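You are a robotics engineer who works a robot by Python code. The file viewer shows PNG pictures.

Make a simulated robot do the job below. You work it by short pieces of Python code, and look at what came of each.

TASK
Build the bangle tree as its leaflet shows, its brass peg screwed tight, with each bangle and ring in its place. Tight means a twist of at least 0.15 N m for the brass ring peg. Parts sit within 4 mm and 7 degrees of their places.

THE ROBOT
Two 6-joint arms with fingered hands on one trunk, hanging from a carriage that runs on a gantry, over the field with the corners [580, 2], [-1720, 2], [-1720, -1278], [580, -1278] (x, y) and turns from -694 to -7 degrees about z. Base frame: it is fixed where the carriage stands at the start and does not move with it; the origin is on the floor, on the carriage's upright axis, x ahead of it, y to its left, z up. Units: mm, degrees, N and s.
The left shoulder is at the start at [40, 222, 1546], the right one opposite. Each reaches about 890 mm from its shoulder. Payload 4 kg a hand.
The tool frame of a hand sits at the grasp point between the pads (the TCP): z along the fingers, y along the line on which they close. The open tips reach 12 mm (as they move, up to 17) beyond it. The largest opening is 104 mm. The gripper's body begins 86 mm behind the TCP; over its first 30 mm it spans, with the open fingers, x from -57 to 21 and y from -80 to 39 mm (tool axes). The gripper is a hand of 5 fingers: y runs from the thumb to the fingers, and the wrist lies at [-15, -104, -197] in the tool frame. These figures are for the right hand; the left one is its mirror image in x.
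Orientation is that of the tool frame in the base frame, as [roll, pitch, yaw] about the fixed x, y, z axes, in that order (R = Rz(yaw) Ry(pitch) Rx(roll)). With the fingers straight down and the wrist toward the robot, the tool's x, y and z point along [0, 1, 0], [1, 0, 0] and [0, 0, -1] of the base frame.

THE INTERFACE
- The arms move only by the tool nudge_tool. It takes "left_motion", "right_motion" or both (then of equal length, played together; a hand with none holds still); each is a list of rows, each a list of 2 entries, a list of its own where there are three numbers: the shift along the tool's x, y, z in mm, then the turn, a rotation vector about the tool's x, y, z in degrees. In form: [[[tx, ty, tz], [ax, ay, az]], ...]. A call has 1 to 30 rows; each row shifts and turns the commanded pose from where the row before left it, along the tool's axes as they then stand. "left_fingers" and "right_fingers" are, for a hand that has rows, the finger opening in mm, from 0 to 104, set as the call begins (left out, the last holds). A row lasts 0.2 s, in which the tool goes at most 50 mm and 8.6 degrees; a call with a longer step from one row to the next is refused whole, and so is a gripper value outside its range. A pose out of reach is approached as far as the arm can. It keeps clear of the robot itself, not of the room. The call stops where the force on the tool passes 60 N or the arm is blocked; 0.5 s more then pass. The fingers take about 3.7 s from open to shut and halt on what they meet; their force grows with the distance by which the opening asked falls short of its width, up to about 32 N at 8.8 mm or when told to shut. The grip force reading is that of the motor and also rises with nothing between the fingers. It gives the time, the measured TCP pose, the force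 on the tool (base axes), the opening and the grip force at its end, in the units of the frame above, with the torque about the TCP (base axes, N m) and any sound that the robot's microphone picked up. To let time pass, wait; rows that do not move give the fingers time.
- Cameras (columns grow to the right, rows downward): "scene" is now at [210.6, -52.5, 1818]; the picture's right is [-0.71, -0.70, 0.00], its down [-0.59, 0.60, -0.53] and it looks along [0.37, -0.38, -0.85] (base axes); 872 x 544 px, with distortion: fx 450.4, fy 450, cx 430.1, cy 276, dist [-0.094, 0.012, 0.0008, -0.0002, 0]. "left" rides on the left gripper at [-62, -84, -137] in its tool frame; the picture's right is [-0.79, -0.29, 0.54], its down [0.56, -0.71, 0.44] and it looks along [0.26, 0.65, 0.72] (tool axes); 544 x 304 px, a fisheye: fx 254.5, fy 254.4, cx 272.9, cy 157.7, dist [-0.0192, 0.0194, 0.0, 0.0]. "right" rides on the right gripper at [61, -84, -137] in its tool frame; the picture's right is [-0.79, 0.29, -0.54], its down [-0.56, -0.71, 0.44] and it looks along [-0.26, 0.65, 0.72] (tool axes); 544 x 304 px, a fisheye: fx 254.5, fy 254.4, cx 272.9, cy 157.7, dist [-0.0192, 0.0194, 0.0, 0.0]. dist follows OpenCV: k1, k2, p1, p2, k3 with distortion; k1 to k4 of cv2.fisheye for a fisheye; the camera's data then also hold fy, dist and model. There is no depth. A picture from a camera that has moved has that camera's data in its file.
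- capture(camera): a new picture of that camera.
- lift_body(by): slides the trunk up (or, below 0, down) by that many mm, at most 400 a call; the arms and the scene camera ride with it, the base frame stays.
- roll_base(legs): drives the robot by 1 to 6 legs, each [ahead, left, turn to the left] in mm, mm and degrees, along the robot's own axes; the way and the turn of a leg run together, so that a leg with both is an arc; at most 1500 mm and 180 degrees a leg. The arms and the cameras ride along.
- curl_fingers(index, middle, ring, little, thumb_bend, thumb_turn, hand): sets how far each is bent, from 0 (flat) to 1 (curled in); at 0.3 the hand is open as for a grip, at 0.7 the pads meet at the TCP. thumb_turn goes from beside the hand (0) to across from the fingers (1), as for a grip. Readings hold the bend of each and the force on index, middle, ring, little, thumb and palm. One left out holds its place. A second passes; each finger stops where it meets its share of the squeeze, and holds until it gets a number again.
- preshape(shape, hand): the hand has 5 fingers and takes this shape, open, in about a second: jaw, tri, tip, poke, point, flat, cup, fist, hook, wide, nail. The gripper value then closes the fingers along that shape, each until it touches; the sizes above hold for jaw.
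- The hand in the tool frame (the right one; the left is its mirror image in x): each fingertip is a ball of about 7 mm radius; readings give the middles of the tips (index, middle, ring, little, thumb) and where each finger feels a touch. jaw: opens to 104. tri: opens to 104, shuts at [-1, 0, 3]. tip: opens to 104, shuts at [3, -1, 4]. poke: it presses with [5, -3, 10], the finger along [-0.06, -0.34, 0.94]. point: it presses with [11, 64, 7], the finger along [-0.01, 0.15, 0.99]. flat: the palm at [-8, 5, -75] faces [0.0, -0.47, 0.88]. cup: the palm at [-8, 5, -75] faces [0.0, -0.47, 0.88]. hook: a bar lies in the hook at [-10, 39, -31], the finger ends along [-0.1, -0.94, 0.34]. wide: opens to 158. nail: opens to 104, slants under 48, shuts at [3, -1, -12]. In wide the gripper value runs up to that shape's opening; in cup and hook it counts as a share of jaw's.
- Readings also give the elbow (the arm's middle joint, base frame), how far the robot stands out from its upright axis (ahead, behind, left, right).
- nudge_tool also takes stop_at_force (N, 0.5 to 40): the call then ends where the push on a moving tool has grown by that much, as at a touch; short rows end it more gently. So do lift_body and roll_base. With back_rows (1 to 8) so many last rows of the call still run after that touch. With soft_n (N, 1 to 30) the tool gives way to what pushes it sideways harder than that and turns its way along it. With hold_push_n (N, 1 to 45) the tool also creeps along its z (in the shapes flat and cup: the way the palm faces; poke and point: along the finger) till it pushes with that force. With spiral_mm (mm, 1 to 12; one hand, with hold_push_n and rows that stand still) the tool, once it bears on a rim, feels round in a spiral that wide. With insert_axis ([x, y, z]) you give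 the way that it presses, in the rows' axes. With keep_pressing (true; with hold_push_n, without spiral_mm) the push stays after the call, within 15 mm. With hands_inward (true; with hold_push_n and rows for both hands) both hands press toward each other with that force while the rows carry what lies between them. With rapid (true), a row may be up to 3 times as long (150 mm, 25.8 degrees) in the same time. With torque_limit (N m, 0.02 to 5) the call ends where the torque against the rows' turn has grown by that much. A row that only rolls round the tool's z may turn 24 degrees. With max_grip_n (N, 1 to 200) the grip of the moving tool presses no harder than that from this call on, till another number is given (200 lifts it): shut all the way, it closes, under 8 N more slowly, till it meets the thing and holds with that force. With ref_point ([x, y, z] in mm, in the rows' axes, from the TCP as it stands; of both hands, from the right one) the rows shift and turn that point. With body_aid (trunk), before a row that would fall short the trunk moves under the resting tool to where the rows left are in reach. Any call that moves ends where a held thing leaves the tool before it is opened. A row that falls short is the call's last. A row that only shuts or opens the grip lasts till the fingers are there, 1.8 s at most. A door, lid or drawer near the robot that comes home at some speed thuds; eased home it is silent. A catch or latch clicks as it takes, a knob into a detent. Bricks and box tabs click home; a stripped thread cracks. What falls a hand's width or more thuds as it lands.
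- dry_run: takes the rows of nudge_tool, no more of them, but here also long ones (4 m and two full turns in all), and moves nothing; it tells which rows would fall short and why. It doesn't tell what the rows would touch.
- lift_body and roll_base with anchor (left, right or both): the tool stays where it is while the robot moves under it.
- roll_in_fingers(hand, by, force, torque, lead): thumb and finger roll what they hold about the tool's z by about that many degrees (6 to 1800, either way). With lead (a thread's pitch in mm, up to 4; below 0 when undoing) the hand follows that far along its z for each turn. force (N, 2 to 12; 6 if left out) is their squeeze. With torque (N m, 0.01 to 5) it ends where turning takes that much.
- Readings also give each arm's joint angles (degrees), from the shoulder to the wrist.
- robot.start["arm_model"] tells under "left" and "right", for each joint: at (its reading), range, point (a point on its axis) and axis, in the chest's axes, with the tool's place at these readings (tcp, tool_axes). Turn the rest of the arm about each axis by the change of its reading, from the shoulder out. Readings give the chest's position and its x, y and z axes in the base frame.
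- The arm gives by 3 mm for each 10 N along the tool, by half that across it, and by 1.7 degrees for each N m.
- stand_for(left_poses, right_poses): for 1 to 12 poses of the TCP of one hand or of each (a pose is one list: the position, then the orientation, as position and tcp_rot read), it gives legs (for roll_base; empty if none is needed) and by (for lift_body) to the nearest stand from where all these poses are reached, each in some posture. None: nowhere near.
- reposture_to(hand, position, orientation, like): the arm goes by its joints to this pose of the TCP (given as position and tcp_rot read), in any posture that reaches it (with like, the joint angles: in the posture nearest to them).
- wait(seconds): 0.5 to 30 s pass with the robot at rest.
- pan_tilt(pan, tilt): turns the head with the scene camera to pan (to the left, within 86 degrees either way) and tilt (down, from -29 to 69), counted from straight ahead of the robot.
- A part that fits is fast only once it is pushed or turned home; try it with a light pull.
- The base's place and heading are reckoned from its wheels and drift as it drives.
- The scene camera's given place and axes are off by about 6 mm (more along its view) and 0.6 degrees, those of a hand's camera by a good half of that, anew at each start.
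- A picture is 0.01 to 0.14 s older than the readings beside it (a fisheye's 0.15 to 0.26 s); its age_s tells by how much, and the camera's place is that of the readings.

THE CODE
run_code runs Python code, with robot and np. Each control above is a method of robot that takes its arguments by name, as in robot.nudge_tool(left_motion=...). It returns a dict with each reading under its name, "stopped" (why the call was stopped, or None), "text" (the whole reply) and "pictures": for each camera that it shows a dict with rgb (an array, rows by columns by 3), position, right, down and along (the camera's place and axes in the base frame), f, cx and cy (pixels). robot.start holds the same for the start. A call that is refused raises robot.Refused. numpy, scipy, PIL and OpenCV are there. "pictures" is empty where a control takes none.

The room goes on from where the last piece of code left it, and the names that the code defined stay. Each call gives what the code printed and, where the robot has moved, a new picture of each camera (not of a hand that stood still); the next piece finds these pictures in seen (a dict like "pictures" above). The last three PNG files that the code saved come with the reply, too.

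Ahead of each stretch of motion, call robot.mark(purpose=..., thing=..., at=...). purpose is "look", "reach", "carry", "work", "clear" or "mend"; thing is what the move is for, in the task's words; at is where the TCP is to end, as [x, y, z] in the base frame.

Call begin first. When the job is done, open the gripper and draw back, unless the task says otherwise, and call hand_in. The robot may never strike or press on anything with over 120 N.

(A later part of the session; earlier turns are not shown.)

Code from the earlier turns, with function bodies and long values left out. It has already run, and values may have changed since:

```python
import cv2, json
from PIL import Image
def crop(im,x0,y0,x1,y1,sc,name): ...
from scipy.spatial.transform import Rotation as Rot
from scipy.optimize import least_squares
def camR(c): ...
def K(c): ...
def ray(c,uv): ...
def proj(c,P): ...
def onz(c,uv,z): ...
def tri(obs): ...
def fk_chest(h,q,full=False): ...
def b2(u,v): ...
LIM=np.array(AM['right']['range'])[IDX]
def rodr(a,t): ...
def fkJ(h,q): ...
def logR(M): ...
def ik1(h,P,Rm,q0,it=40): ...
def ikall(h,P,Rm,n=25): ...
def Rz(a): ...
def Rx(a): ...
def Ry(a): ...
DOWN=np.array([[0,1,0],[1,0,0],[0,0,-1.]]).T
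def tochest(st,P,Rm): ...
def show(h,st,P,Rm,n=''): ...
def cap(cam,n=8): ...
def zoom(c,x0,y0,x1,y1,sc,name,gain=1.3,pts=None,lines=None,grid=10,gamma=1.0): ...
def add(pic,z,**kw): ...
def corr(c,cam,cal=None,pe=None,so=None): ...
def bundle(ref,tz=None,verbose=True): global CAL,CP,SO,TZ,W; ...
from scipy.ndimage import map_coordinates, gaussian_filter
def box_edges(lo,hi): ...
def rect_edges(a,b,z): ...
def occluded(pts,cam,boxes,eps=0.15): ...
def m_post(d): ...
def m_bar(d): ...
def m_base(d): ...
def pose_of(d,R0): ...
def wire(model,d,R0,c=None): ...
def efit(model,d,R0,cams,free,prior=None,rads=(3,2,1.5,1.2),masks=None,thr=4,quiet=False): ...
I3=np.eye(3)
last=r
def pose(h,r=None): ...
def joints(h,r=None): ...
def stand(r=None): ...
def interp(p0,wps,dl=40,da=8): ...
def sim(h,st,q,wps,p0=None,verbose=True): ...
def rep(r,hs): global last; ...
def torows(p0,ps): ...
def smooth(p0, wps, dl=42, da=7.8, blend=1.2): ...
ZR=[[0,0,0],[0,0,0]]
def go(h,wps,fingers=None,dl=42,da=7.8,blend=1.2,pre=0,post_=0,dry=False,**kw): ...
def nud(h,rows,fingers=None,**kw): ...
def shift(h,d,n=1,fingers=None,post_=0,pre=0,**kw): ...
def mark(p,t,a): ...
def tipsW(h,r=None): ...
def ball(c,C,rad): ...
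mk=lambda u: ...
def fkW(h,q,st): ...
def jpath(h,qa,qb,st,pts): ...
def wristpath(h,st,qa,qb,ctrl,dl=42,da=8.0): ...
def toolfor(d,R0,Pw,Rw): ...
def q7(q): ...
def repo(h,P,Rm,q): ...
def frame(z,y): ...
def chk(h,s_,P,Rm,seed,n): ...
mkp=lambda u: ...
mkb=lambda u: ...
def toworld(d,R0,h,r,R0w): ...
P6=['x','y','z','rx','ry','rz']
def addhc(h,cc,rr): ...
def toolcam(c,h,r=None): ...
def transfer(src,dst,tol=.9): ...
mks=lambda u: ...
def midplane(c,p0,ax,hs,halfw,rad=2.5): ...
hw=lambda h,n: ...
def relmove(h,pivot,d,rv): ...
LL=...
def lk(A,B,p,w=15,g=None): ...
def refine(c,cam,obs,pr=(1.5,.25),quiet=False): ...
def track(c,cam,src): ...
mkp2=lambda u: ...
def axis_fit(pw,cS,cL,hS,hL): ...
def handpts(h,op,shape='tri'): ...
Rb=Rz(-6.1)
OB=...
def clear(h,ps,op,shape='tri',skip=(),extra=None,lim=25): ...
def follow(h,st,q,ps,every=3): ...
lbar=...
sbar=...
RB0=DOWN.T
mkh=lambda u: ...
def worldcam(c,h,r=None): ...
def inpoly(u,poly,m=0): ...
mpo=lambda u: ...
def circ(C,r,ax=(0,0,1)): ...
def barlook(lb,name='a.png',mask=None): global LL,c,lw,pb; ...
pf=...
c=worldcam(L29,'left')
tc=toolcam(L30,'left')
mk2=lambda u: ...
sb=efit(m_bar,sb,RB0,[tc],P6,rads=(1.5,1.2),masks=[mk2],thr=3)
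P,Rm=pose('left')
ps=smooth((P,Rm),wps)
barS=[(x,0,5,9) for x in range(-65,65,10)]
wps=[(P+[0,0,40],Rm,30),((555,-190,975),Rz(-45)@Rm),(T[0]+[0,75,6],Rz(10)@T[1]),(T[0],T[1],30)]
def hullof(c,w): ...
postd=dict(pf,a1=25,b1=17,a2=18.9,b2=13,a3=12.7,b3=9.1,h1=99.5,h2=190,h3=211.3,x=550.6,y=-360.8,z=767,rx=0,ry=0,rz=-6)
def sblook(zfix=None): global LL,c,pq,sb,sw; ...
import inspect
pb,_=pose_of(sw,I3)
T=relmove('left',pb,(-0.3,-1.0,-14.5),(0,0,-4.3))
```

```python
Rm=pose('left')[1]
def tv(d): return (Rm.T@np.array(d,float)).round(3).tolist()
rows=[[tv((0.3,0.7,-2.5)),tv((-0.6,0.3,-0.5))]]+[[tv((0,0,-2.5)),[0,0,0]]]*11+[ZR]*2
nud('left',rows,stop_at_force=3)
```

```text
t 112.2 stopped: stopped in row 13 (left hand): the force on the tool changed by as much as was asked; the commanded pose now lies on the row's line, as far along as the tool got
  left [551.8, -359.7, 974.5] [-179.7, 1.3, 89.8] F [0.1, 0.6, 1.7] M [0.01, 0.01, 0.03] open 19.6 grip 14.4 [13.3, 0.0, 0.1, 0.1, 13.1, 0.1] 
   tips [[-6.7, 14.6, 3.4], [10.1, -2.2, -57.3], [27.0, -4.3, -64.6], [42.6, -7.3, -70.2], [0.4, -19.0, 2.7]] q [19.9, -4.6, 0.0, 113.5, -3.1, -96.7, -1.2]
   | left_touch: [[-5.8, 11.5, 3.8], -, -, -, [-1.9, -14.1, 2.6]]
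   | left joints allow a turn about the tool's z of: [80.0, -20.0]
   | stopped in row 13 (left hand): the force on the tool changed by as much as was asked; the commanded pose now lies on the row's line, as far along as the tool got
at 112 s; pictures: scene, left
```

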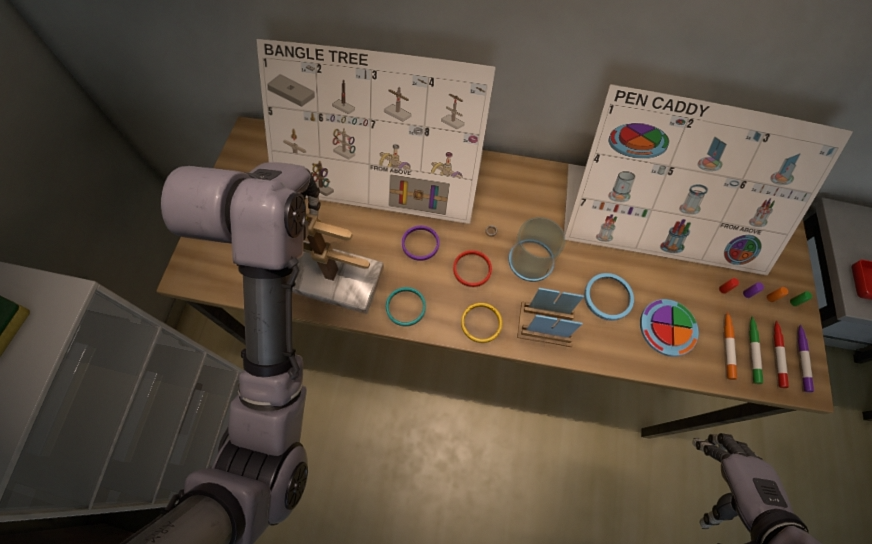

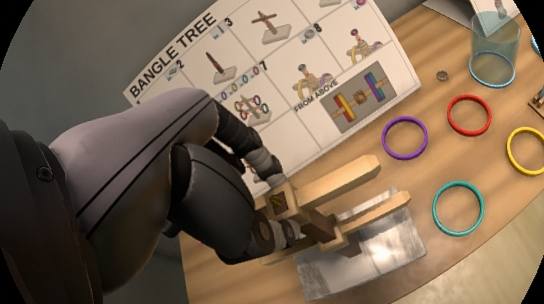

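```python
sblook()
L40=LL;rL40=last
zoom(c,262,182,302,222,24,'c.png',gain=1.6,gamma=.7)
```

```text
{'x': -3.23, 'y': -1.22, 'z': 15.51, 'rx': -0.54, 'ry': 3.33, 'rz': 5.48} n [282] mad 0.17
{'x': 550.49, 'y': -363.27, 'z': 959.08, 'rx': 2.03, 'ry': -0.25, 'rz': -5.68}
{'x': 550.38, 'y': -363.52, 'rz': -5.79} n [9] mad 0.07
post top minus hub bottom [-0.11 -0.25 19.22]
at 112 s; pictures: a.png, b.png, c.png
```

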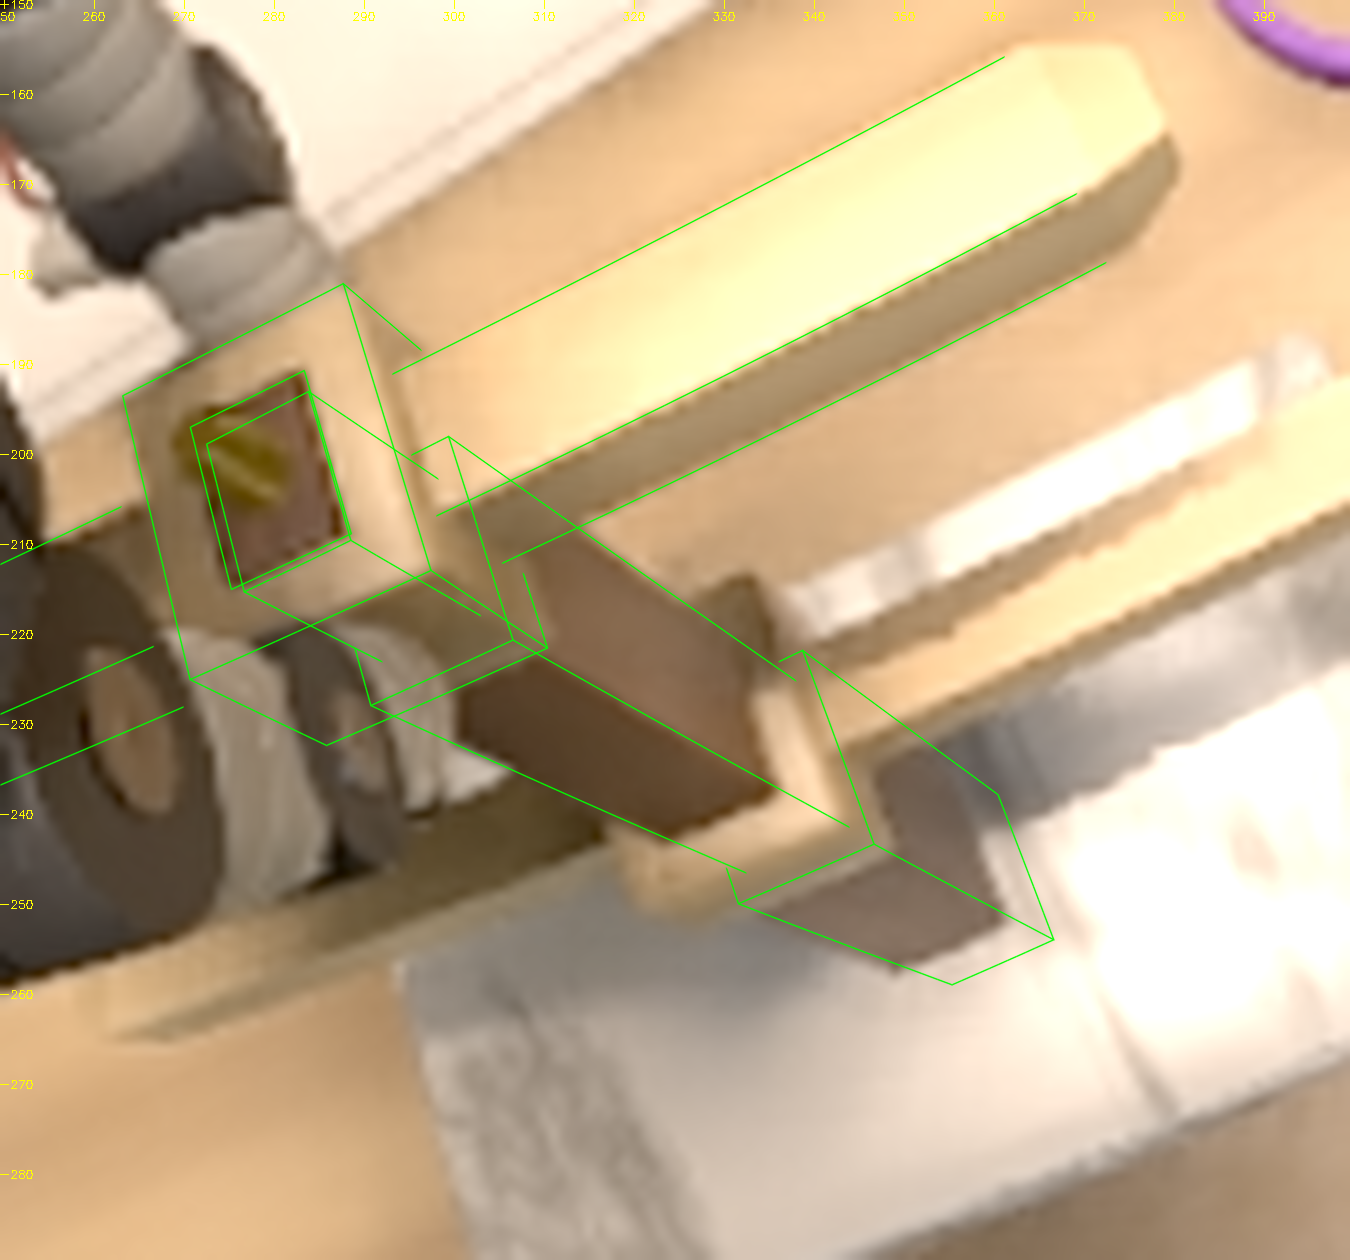

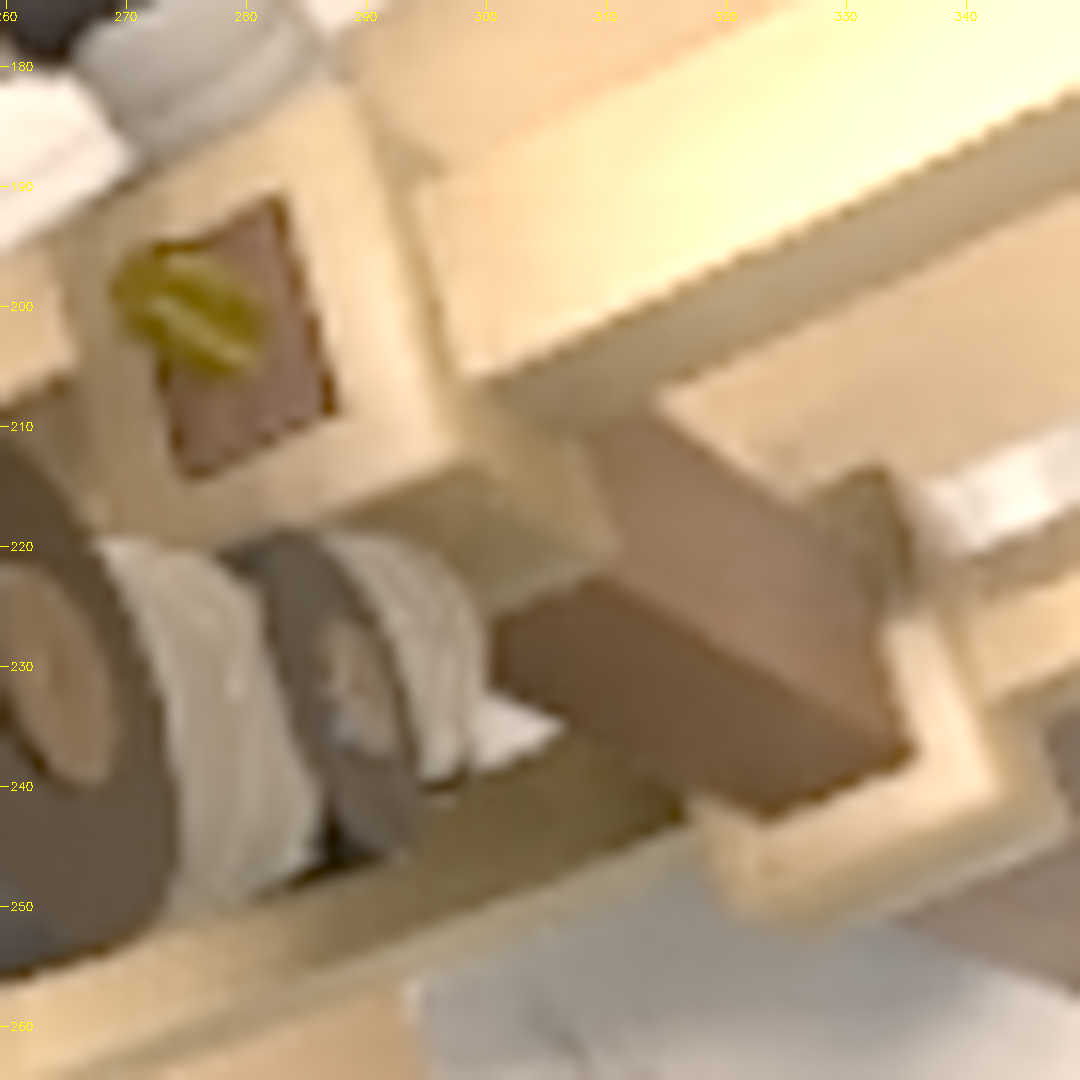

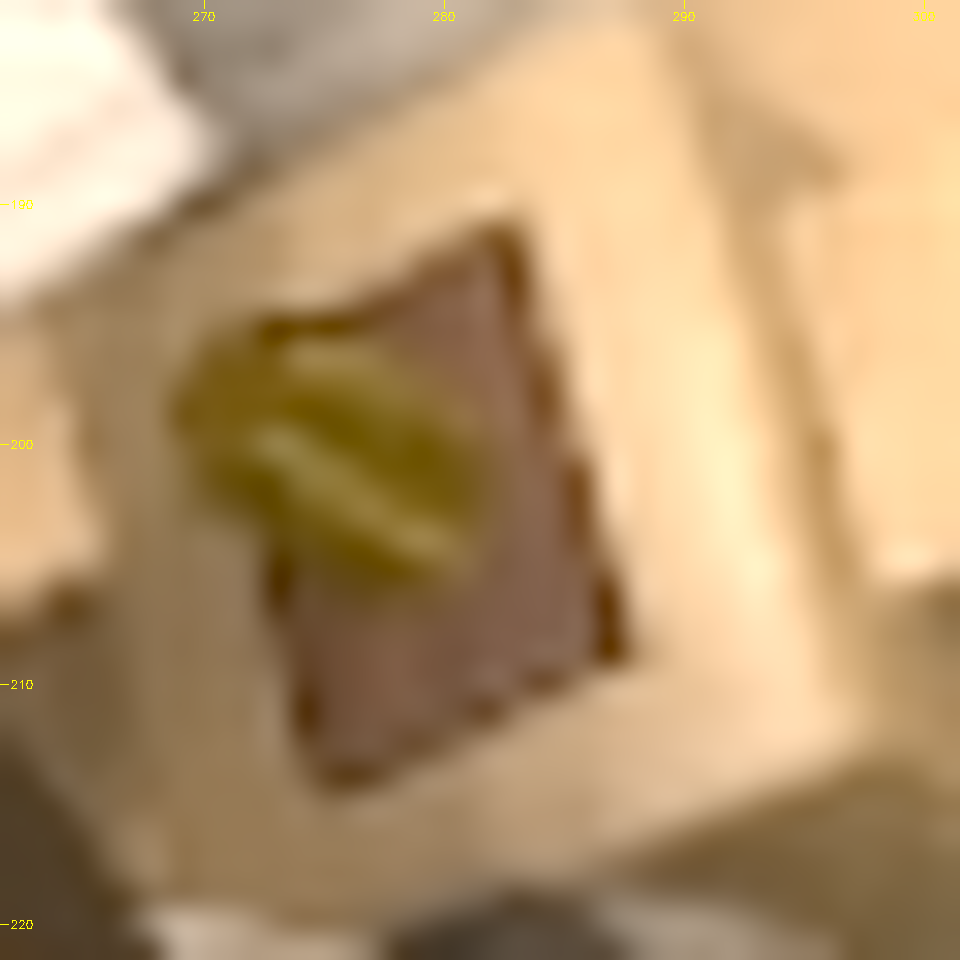

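```python
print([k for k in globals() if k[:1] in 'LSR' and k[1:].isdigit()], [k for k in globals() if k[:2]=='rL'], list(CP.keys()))
print(OB.keys())
for n in ['L29','L30']:
    c=worldcam(globals()[n],'left',globals()['r'+n]);u=proj(c,np.array([[656,-291.5,787]]))[0];print(n,u,c['position'])
    x0,y0=int(u[0]-35),int(u[1]-35)
    zoom(c,max(x0,0),max(y0,0),x0+70,y0+70,14,n+'.png',gain=1.4,gamma=.7,lines=[circ((656,-291.5,762),13),circ((656,-291.5,773),13),[(656,-291.5,762),(656,-291.5,813)]] if n=='L29' else None)
for k,c in CP.items():
    d=np.array([656,-291.5,787])-c['position'];print(k,np.round(d),round(np.linalg.norm(d)),proj(c,np.array([[656,-291.5,787]]))[0].round())
```

```text
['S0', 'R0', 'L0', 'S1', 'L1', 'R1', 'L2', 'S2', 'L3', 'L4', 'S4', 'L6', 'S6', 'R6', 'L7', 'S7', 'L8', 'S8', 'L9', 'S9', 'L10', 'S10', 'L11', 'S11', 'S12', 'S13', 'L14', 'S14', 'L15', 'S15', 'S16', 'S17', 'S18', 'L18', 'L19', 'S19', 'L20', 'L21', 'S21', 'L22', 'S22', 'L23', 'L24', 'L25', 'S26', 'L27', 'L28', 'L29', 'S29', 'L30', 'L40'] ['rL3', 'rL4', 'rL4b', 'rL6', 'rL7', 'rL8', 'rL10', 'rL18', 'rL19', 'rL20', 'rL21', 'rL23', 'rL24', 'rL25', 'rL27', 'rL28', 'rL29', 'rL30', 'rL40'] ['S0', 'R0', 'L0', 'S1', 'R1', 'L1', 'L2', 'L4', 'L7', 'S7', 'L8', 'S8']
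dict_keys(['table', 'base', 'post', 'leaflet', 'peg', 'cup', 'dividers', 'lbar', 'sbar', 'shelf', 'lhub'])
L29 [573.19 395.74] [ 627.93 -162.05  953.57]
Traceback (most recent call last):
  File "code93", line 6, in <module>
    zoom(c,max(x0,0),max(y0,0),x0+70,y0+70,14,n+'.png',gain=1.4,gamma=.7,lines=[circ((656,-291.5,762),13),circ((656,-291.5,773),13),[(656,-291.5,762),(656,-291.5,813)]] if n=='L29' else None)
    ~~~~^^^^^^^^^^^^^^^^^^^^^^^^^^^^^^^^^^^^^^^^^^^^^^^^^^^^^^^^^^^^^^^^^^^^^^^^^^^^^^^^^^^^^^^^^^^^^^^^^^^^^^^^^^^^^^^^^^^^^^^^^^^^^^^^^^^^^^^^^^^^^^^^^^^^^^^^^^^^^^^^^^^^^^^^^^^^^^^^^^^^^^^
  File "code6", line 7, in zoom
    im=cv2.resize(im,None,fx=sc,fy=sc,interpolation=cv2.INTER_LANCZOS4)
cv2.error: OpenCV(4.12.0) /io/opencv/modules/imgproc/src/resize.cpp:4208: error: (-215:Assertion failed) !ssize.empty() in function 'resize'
at 112 s; pictures: none, as the robot has not moved
```

```python
AL={}
for k in list(globals()):
    if k[:2]=='rL' and k[1:] in globals():
        try: AL[k[1:]]=worldcam(globals()[k[1:]],'left',globals()[k])
        except Exception as e: print(k,e)
AL.update(CP)
def views(P):
    o=[]
    for k,c in AL.items():
        d=np.array(P)-c['position'];u=proj(c,np.array([P],float))[0];H,Wd=c['rgb'].shape[:2]
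        if 5<u[0]<Wd-5 and 5<u[1]<H-5 and d@c['along']>0:o.append((round(np.linalg.norm(d)/c['f'],2),k,u.round(),d.round()))
    for x in sorted(o,key=lambda x:x[0]):print(x)
views((656,-291.5,787))
```

```text
(np.float64(0.93), 'L10', array([423., 276.]), array([233., -34.,   3.]))
(np.float64(0.96), 'L8', array([447., 251.]), array([239., -34., -33.]))
(np.float64(0.98), 'L3', array([168., 209.]), array([ 164., -139., -128.]))
(np.float64(1.01), 'L7', array([457., 243.]), array([240., -27., -89.]))
(np.float64(1.06), 'L4', array([366.,  91.]), array([246., -80., -79.]))
(np.float64(1.06), 'L6', array([432., 143.]), array([ 245.,   -0., -109.]))
(np.float64(1.11), 'L4b', array([389.,  81.]), array([ 246.,  -81., -111.]))
(np.float64(1.12), 'L2', array([214., 223.]), array([ 161., -143., -187.]))
(np.float64(1.22), 'L28', array([274., 182.]), array([ 197.,   97., -221.]))
(np.float64(1.24), 'L18', array([455., 282.]), array([ 299.,  -30., -100.]))
(np.float64(1.3), 'L27', array([287., 187.]), array([ 199.,   96., -247.]))
(np.float64(1.41), 'L1', array([408.,  76.]), array([ 213., -126., -259.]))
(np.float64(1.49), 'L23', array([311., 205.]), array([ 202.,   94., -308.]))
(np.float64(1.49), 'L25', array([316., 201.]), array([ 204.,   99., -304.]))
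(np.float64(1.5), 'L24', array([319., 204.]), array([ 206.,   99., -306.]))
(np.float64(1.56), 'L40', array([284., 209.]), array([ 189.,  125., -327.]))
(np.float64(1.62), 'L21', array([316., 214.]), array([ 199.,   83., -353.]))
(np.float64(1.87), 'S7', array([326., 200.]), array([ 411.,  265., -684.]))
(np.float64(1.87), 'S8', array([326., 201.]), array([ 411.,  265., -684.]))
(np.float64(2.05), 'S1', array([376., 311.]), array([ 282.,  162., -864.]))
(np.float64(2.43), 'R0', array([211.,  80.]), array([ 456.,   71., -409.]))
(np.float64(2.54), 'S0', array([367., 332.]), array([  448.,  -230., -1025.]))
at 112 s; pictures: none, as the robot has not moved
```

```python
def sheet(keys,P,half,sc,name,lines=None,gain=1.4,gamma=.7,cols=3):
    ims=[]
    for k in keys:
        c=AL[k] if isinstance(k,str) else k;u=proj(c,np.array([P],float))[0];H,Wd=c['rgb'].shape[:2]
        x0=int(np.clip(u[0]-half,0,Wd-2*half));y0=int(np.clip(u[1]-half,0,H-2*half))
        zoom(c,x0,y0,x0+2*half,y0+2*half,sc,'/tmp/t.bmp',gain=gain,gamma=gamma,lines=lines);ims.append(np.array(Image.open('/tmp/t.bmp')))
    while len(ims)%cols: ims.append(ims[0]*0)
    Image.fromarray(np.vstack([np.hstack(ims[i:i+cols]) for i in range(0,len(ims),cols)])).save(name)
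pg=np.array([656,-291.5,762.])
def pegw(p,ax=(0,0,1)):
    ax=np.array(ax,float);p=np.array(p,float);return [circ(p,13,ax),circ(p+11*ax,13,ax),circ(p+11*ax,6,ax),circ(p+42*ax,6,ax),[p,p+51*ax]]
sheet(['L10','L8','L3','L4','L28','L27'],(656,-291.5,787),36,7,'a.png')
sheet(['L10','L8','L3','L4','L28','L27'],(656,-291.5,787),36,7,'b.png',lines=pegw(pg))
```

```text
at 112 s; pictures: a.png, b.png
```

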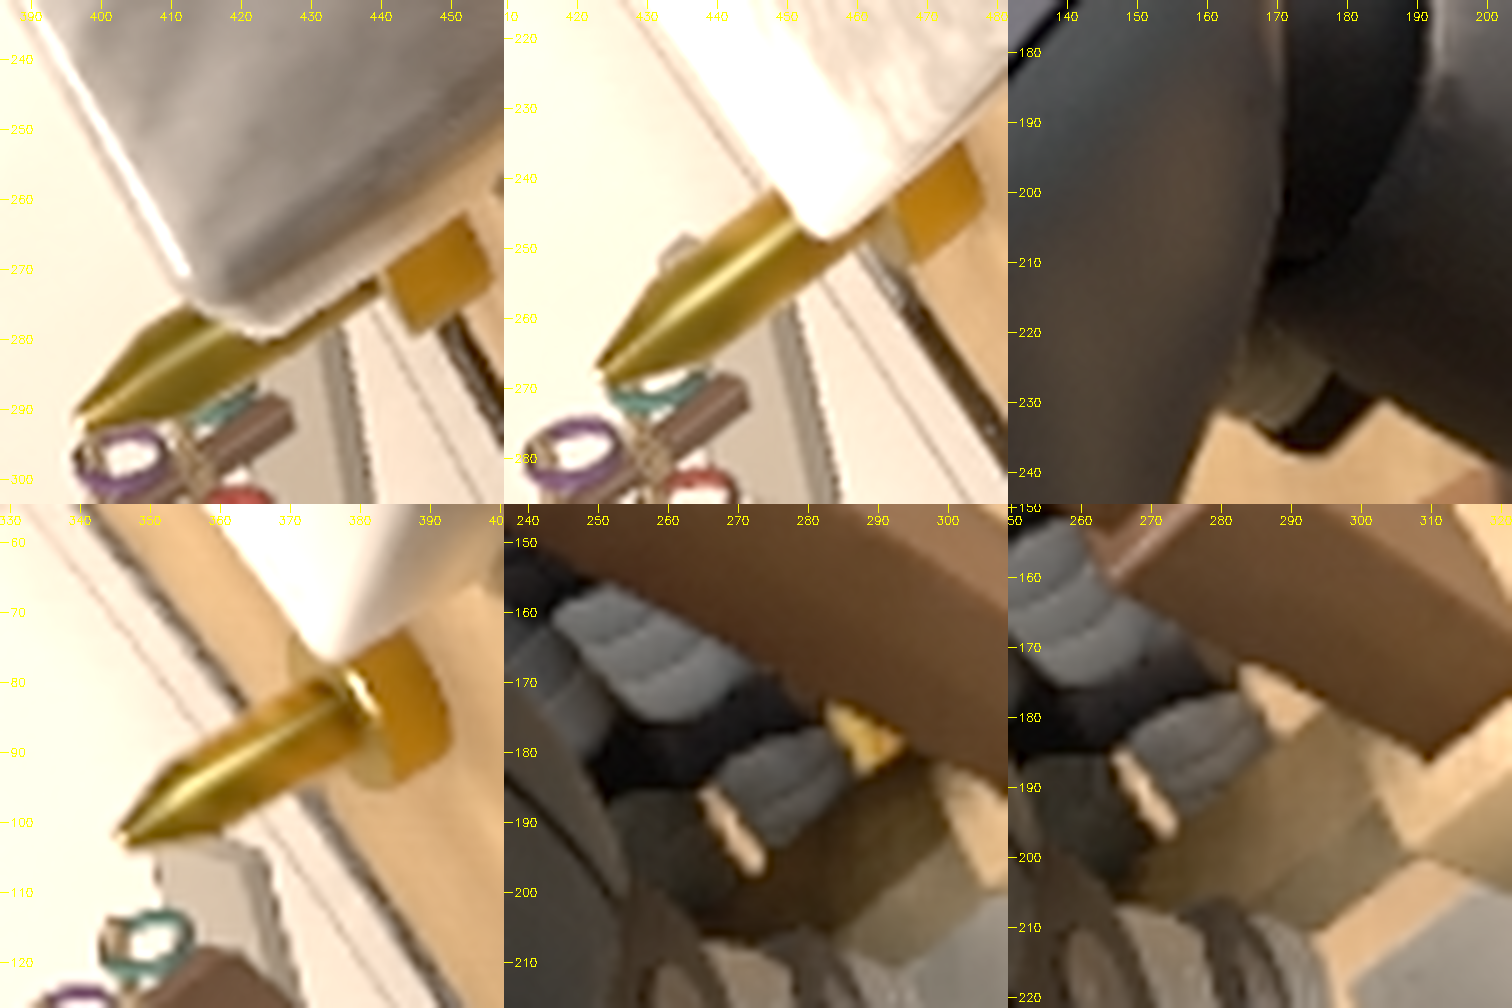

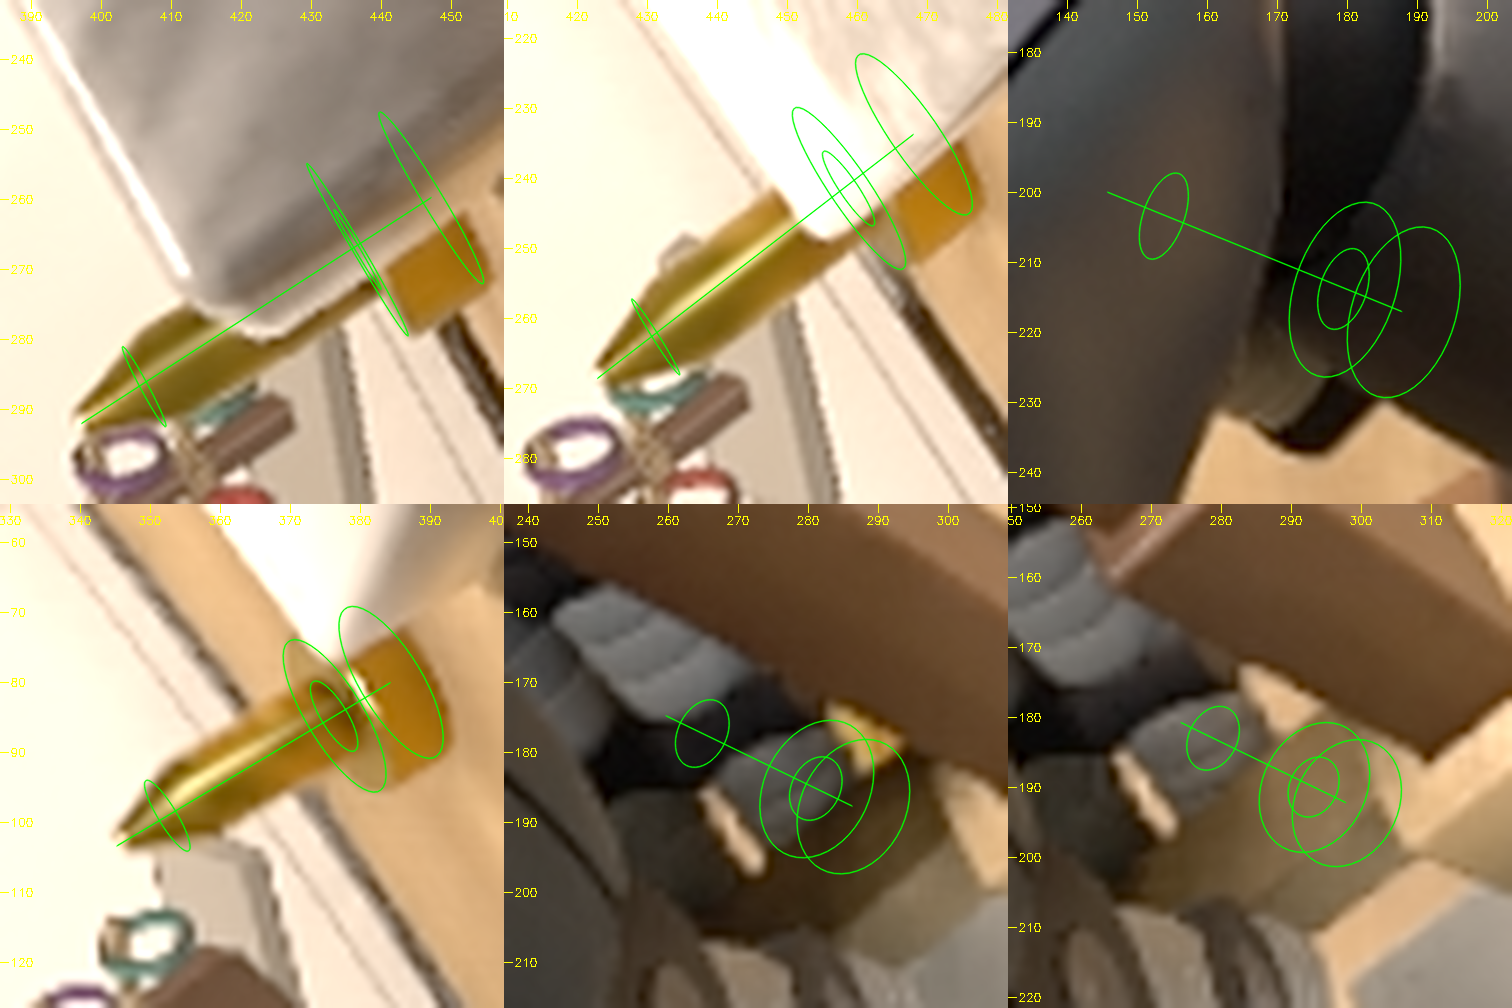

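```python
print({k:(np.round(v[0]),np.round(v[2])) for k,v in OB.items()})
print(DOWN,Rb,stand())
```

```text
{'table': (array([ 685., -667.,  742.]), array([226, 648,  20])), 'base': (array([ 551., -361.,  775.]), array([50, 85, 13])), 'post': (array([ 551., -361.,  880.]), array([ 12,   9, 106])), 'leaflet': (array([ 795, -388,  896]), array([  3, 211, 151])), 'peg': (array([ 656., -292.,  788.]), array([13, 13, 26])), 'cup': (array([ 655, -727,  812]), array([42, 42, 50])), 'dividers': (array([ 533, -768,  812]), array([27, 39, 50])), 'lbar': (array([ 551., -361.,  878.]), array([ 6, 84,  6])), 'sbar': (array([586, -69, 773]), array([66, 12, 11])), 'shelf': (array([100, 210, 440]), array([330, 200, 440])), 'lhub': (array([ 551., -361.,  878.]), array([15, 12, 11]))}
[[ 0.  1.  0.]
 [ 1.  0.  0.]
 [ 0.  0. -1.]] [[ 0.99  0.11  0.  ]
 [-0.11  0.99 -0.  ]
 [-0.    0.    1.  ]] (19.4, -606.4, 1295.8, np.float64(0.17761634752764668))
at 112 s; pictures: none, as the robot has not moved
```

```python
OB['sbar']=(np.array([550.6,-361.5,968.5]),Rb,np.array([6,67,6.]))
OB['shub']=(np.array([550.6,-361.5,968.5]),Rb,np.array([12,10,11.]))
st=stand();q0=joints('left');print(q0,LIM)
pin_t=np.array([-3.3,-1.5,3.3])
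for yw in (-30,-45,-60,-75,-90):
    Rg=Rz(yw)@DOWN;Pg=np.array([656,-291.7,784.5])-Rg@pin_t
    chk('left',st,Pg,Rg,q0,str(yw));chk('left',st,Pg+[0,0,230],Rg,q0,str(yw))
    clear('left',[(Pg+[0,0,z],Rg) for z in range(0,240,10)],36,'tip',skip=('peg','table'),lim=60)
```

```text
[ 19.9  -4.6 113.5  -3.1 -96.7  -1.2] [[ -66.  170.]
 [ -23.  147.]
 [   2.  144.]
 [-164.  164.]
 [-115.  115.]
 [-172.  172.]]
   -30 [ 34.  11.  56.  32. -62. -42.]  det 1.23
   -30 [ 42.  14.  86.  32. -94. -25.]  det 1.38
clearance 24 rows {'base': (15.8, 0, [0.0, -32.0, -9.0]), 'post': (32.4, 6, [-61.0, -86.0, -137.0]), 'leaflet': (31.8, 0, [-6.0, 34.0, -7.0]), 'lbar': (21.3, 0, [-61.0, -86.0, -137.0]), 'sbar': (-22.3, 4, [-61.0, -86.0, -137.0]), 'lhub': (41.3, 0, [-61.0, -86.0, -137.0]), 'shub': (32.1, 5, [-61.0, -86.0, -137.0])}
   -45 [ 41.  12.  45.  41. -67. -61.]  det 0.98
   -45 [ 45.  16.  79.  41. -98. -38.]  det 1.39
clearance 24 rows {'base': (22.8, 0, [0.0, -32.0, -9.0]), 'post': (59.1, 6, [-61.0, -86.0, -137.0]), 'leaflet': (30.7, 0, [47.0, 35.0, -68.0]), 'lbar': (21.5, 0, [-61.0, -86.0, -137.0]), 'sbar': (1.8, 5, [-61.0, -86.0, -137.0]), 'shub': (58.8, 5, [-61.0, -86.0, -137.0])}
   -60 [ 53.  13.  25.  45. -70. -83.] FAIL det 0.26
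   -60 [  50.   16.   71.   47. -102.  -53.]  det 1.35
clearance 24 rows {'base': (30.6, 0, [0.0, -32.0, -9.0]), 'leaflet': (27.9, 0, [44.0, 12.0, -35.0]), 'lbar': (31.2, 0, [-61.0, -86.0, -137.0]), 'sbar': (27.9, 5, [-61.0, -86.0, -137.0])}
   -75 [  62.   12.    8.   44.  -74. -101.] FAIL det -0.46
   -75 [  57.   16.   59.   48. -107.  -69.]  det 1.20
clearance 24 rows {'base': (38.3, 0, [0.0, -25.0, 2.0]), 'leaflet': (26.6, 0, [44.0, 12.0, -35.0]), 'lbar': (48.3, 0, [-61.0, -86.0, -137.0]), 'sbar': (52.0, 4, [-61.0, -86.0, -137.0])}
   -90 [  60.   11.   13.   40.  -85. -110.] FAIL det -0.22
   -90 [  65.   14.   42.   45. -111.  -87.]  det 0.81
clearance 24 rows {'base': (39.9, 0, [-6.0, 34.0, -7.0]), 'leaflet': (28.2, 0, [44.0, 12.0, -35.0])}
at 112 s; pictures: none, as the robot has not moved
```

```python
P0,R0_=pose('left')
Rg=Rz(-54)@DOWN;Pg=np.array([656,-291.7,784.5])-Rg@pin_t
wps=[(P0+[0,2,12],R0_,8),(P0+[3,5,45],R0_,25),(np.array([640,-275,1000.]),Rz(-40)@DOWN),(Pg+[8,14,120],Rg),(Pg+[3,5,45],Rg,30)]
ps=smooth((P0,R0_),wps);follow('left',st,q0,ps);clear('left',ps,40,'tip',lim=40)
go('left',wps+[(Pg,Rg)],dry=True)
```

```text
end [ 45.  14.  47.  43. -77. -67.] min [  20.   -5.   47.   -3. -103.  -67.] max [ 45.  18. 115.  44. -77.  -1.] err 0.000 sv 0.19 maxstep 11
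clearance 14 rows {'post': (6.3, 1, [0.0, -27.0, 2.0]), 'sbar': (12.4, 0, [0.0, -27.0, 2.0]), 'shub': (6.4, 0, [0.0, -27.0, 2.0]), 'peg': (9.9, 13, [-6.0, 27.0, 4.0])}
16 every row is in reach
left fingertips at the last pose, as now bent (base frame): [[662.0, -307.0, 782.0], [666.0, -283.0, 844.0], [679.0, -272.0, 851.0], [690.0, -260.0, 856.0], [648.0, -276.0, 783.0]]
at 112 s; pictures: scene
```

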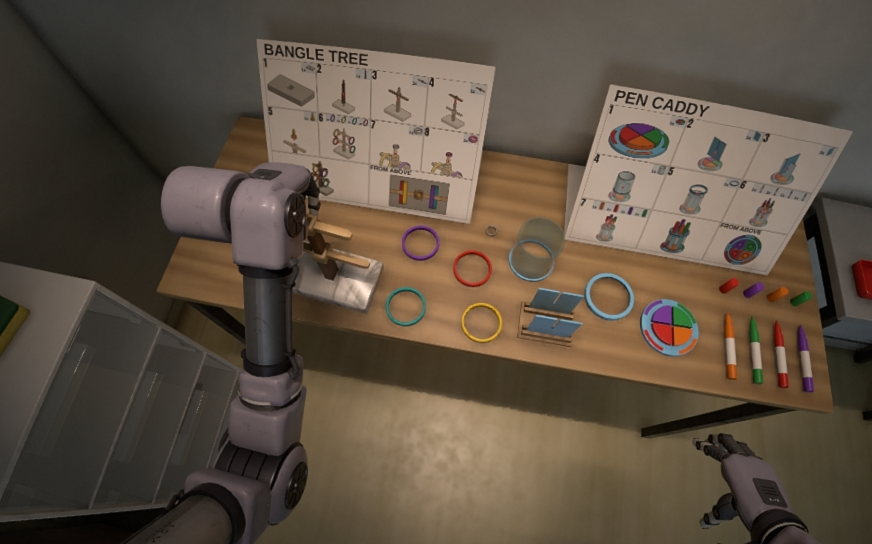

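```python
mark('clear','short crossbar',P0+[0,0,12])
nud('left',[ZR]*3,fingers=36)
mark('reach','brass peg',Pg)
wps[0]=(P0+[0,0,12],R0_,10)
go('left',wps,post_=2)
L41=cap('left',12);rL41=last;AL['L41']=c=worldcam(L41,'left')
sheet(['L41'],(656,-291.5,787),40,12,'a.png',cols=1);sheet(['L41'],(656,-291.5,787),40,12,'b.png',cols=1,lines=pegw(pg))
```

```text
t 114.0 stopped: None
  left [551.7, -359.9, 974.1] [-179.7, 1.3, 89.8] F [-0.8, 0.1, 0.0] M [0.0, 0.01, 0.01] open 35.7 grip 0.0 [0.1, 0.1, 0.0, 0.0, 0.0, 0.0] 
   tips [[-8.3, 23.5, 3.9], [10.0, -4.8, -46.1], [26.3, -6.7, -56.4], [42.3, -9.9, -62.5], [0.6, -26.6, 2.8]] q [19.9, -4.6, 0.0, 113.4, -3.1, -96.7, -1.2]
   | left_mean force: [-0.03, 0.03, 0.43]
   | right_mean force: [0.08, -0.09, -0.02]
   | left joints allow a turn about the tool's z of: [80.0, -20.0]
t 117.5 stopped: None
  left [661.0, -285.2, 832.0] [179.8, 0.0, 36.0] F [-0.7, 0.4, 0.6] M [0.01, 0.01, 0.04] open 35.7 grip 0.1 [0.0, 0.0, 0.0, 0.0, 0.0, 0.1] 
   tips [[-8.3, 23.5, 3.9], [10.0, -4.8, -46.1], [26.1, -8.5, -55.3], [42.3, -9.9, -62.5], [0.6, -26.6, 2.8]] q [44.4, 13.8, 0.0, 47.5, 43.6, -76.6, -66.8]
   | left_mean force: [0.41, -0.21, -0.06]
   | right_mean force: [-0.26, 0.07, -0.01]
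   | left joints allow a turn about the tool's z of: [10.0, -150.0]
at 118 s; pictures: scene, left, a.png, b.png
```

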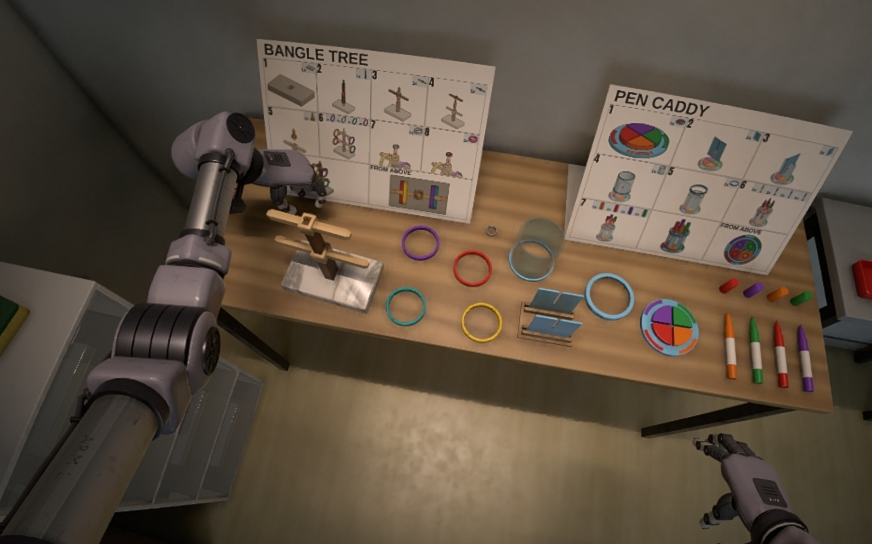

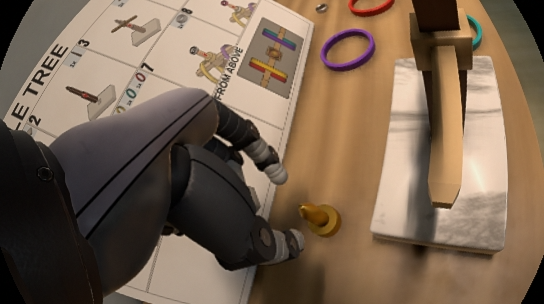

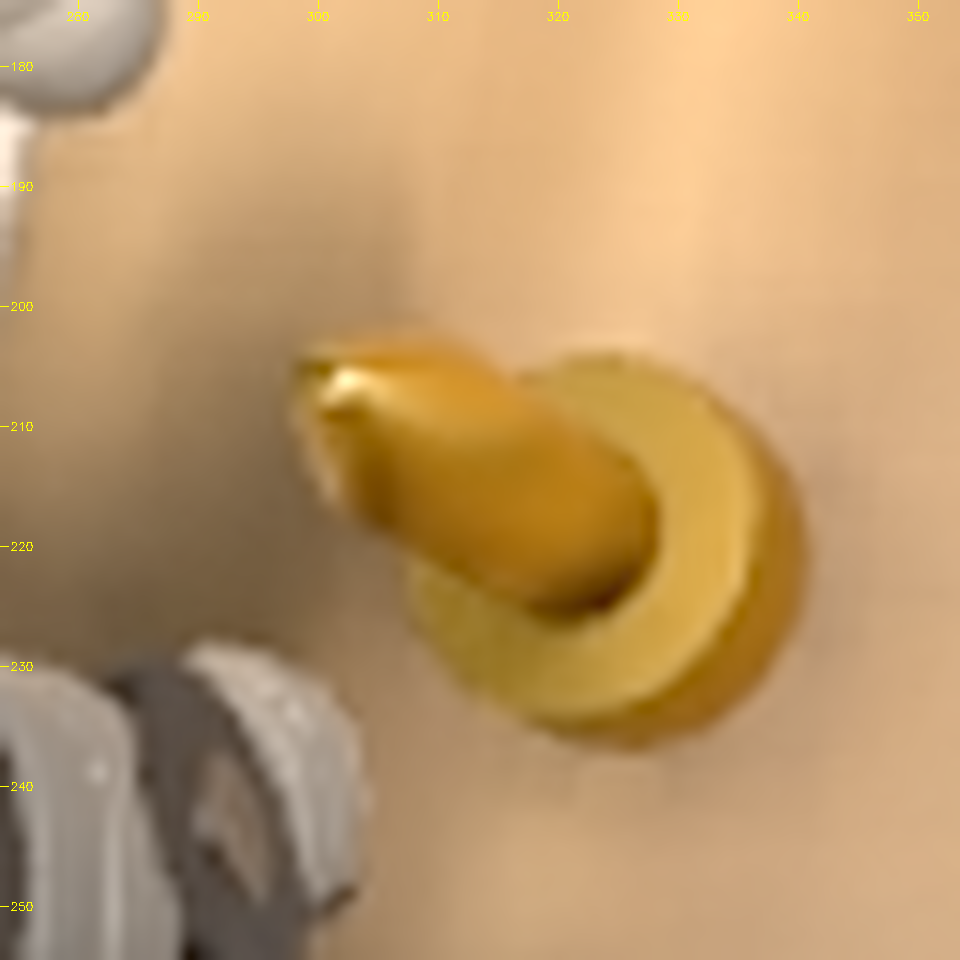

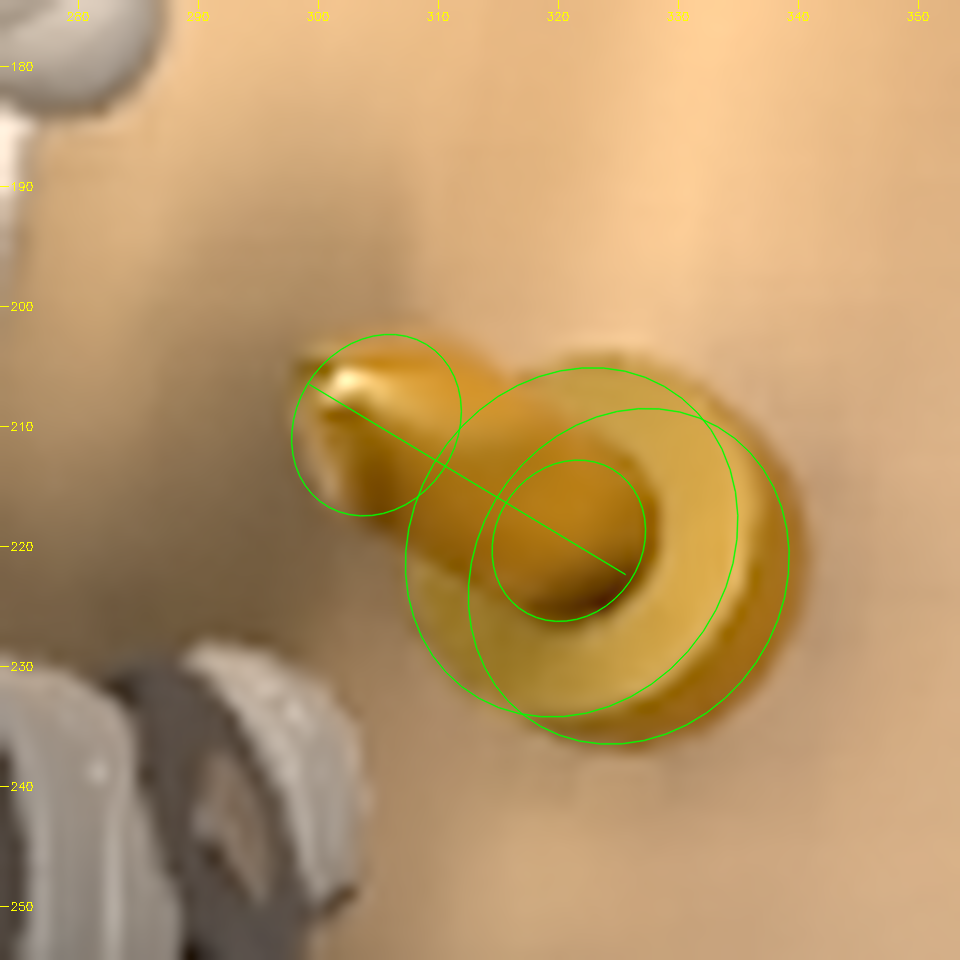

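```python
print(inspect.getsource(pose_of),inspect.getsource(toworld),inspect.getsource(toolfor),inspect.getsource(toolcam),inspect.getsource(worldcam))
def r_peg(d):  # frusta: z0,z1,r0,r1,rin
    return [(0,d['hf'],d['rf'],d['rf'],0),(d['hf'],d['hp'],d['rp'],d['rp'],0),(d['hp'],d['ht'],d['rp'],d['rt'],0)]
def r_ring(d): return [(-d['h']/2,d['h']/2,d['ro'],d['ro'],d['ri'])]
def rpts(F,cl,n=90):
    # sample points and tangents of rims and silhouettes, camera at cl (local)
    t=np.arange(n)*2*np.pi/n;Q=[];T=[]
    for z0,z1,r0,r1,ri in F:
        for r,z in [(r0,z0),(r1,z1)]+([(ri,z0),(ri,z1)] if ri else []):
            Q.append(np.c_[r*np.cos(t),r*np.sin(t),0*t+z]);T.append(np.c_[-np.sin(t),np.cos(t),0*t])
        k=(r1-r0)/(z1-z0);rc=r0+k*(cl[2]-z0);a0=np.arctan2(cl[1],cl[0]);da=np.arccos(np.clip(rc/np.hypot(*cl[:2]),-.999,.999))
        for a in (a0-da,a0+da):
            s_=np.linspace(.1,.9,10);r=r0+(r1-r0)*s_;Q.append(np.c_[r*np.cos(a),r*np.sin(a),z0+(z1-z0)*s_]);T.append(np.tile([k*np.cos(a),k*np.sin(a),1],(10,1)))
    return np.vstack(Q),np.vstack(T)
def rvis(F,Q,cl):
    v=cl-Q;v/=np.linalg.norm(v,axis=1)[:,None];X=Q[:,None]+np.r_[np.arange(.5,15,.5),np.arange(15,100,1.)][None,:,None]*v[:,None];r=np.hypot(X[...,0],X[...,1]);z=X[...,2];o=np.zeros(len(Q),bool)
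    for z0,z1,r0,r1,ri in F:o|=((z>z0+.03)&(z<z1-.03)&(r<r0+(r1-r0)*(z-z0)/(z1-z0)-.08)&(r>ri+.08*(ri>0))).any(1)
    return ~o
def rfit(model,d,R0,cams,free,prior=None,rads=(3,2,1.5,1.2),masks=None,thr=4,quiet=False,sel=None):
    d=dict(d);d0=dict(d);prior=prior or {}
    for rad in rads:
        P,Rm=pose_of(d,R0);data=[]
        for ci,c in enumerate(cams):
            im=c.get('rgbf',c['rgb']).astype(np.float32);cl=Rm.T@(c['position']-P);F=model(d);q,t=rpts(F,cl);ok=rvis(F,q,cl)
            if sel is not None: ok&=sel(q,t,d)
            u=proj(c,q@Rm.T+P);tn=proj(c,(q+.05*t)@Rm.T+P)-u;tn/=np.linalg.norm(tn,axis=1)[:,None]+1e-12;nn=np.c_[-tn[:,1],tn[:,0]]
            ok&=(u[:,0]>3)&(u[:,0]<im.shape[1]-4)&(u[:,1]>3)&(u[:,1]<im.shape[0]-4)
            if c['model']=='fisheye': ok&=np.hypot(u[:,0]-272.9,u[:,1]-157.7)<279
            if masks and masks[ci] is not None: ok&=masks[ci](u)
            ss=np.arange(-rad-.5,rad+.51,.125);g=u[:,None]+ss[None,:,None]*nn[:,None]
            pr=np.stack([map_coordinates(gaussian_filter(im[...,k],.5),[g[...,1],g[...,0]],order=3,mode='nearest') for k in range(3)],-1)
            gr=np.linalg.norm(pr[:,8:]-pr[:,:-8],axis=2);sc=ss[4:-4];j=gr.argmax(1);ok&=(j>0)&(j<len(sc)-1)&(gr.max(1)>thr)
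            data.append((c,ok,(u+sc[j][:,None]*nn)[ok],nn[ok],np.minimum(1,gr.max(1)[ok]/15)))
        def res(x):
            dd=dict(d);dd.update(zip(free,x));P,Rm=pose_of(dd,R0);r=[]
            for c,ok,m,nn,w in data:
                if ok.any(): r.append(((proj(c,rpts(model(dd),Rm.T@(c['position']-P))[0][ok]@Rm.T+P)-m)*nn).sum(1)*w/.4)
            r.append([(dd[k]-d0[k])/prior.get(k,5) for k in free]);return np.concatenate(r)
        o=least_squares(res,[d[k] for k in free],loss='cauchy');d.update(zip(free,o.x))
    if not quiet:print({k:round(float(d[k]),2) for k in free},'n',[int(x[1].sum()) for x in data],'mad %.2f'%(np.median(np.abs(o.fun))*.4))
    return d
def rwire(model,d,R0,c):
    P,Rm=pose_of(d,R0);cl=Rm.T@(c['position']-P);F=model(d);q,t=rpts(F,cl);ok=rvis(F,q,cl)
    return [np.array([a-.15*b,a+.15*b])@Rm.T+P for a,b in zip(q[ok],t[ok])]
selp=lambda q,t,d:~((np.abs(q[:,2]-d['hp'])<1e-6)&(t[:,2]==0))&(q[:,2]<d['ht']-1e-6)
peg=dict(x=655.3,y=-291.7,z=761.5,rx=0,ry=0,rz=0,hf=10.5,rf=13.7,hp=39,rp=7,ht=52,rt=1)
peg=rfit(r_peg,peg,I3,[AL[k] for k in ('L41','L4','L8','L10')],['x','y','z','hf','rf','hp','rp','rt'],sel=selp)
peg1=rfit(r_peg,peg,I3,[c],['x','y','hf','rf','rp'],sel=selp)
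sheet(['L41'],(656,-291.5,787),30,16,'a.png',cols=1,lines=rwire(r_peg,peg1,I3,c))
sheet(['L4','L8','L10'],(656,-291.5,787),36,7,'b.png',lines=rwire(r_peg,peg,I3,AL['L4']))
zoom(c,215,0,320,110,10,'c.png',gain=1.3,gamma=.8)
```

```text
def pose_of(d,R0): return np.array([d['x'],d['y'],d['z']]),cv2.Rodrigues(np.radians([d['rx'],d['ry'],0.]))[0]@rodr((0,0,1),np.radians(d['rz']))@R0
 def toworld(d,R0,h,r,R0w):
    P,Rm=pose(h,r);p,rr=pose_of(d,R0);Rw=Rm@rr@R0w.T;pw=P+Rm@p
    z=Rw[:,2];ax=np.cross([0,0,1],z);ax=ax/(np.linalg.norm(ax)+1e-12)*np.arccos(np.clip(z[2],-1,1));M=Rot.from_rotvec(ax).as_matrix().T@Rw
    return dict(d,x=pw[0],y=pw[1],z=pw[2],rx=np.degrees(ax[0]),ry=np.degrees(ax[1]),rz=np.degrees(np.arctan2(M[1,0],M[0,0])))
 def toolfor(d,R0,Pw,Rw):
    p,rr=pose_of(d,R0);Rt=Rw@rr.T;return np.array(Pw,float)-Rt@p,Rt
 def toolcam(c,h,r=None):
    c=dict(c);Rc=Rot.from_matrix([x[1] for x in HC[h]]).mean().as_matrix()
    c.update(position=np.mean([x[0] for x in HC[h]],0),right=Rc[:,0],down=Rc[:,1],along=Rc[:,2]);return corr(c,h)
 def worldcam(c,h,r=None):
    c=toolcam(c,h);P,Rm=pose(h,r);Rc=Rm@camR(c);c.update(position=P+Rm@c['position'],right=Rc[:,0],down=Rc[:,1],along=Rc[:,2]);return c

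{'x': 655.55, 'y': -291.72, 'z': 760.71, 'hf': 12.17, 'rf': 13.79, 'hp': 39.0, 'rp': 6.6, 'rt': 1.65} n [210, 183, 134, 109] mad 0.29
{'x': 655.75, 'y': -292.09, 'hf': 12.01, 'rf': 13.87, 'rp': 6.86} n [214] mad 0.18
at 118 s; pictures: a.png, b.png, c.png
```

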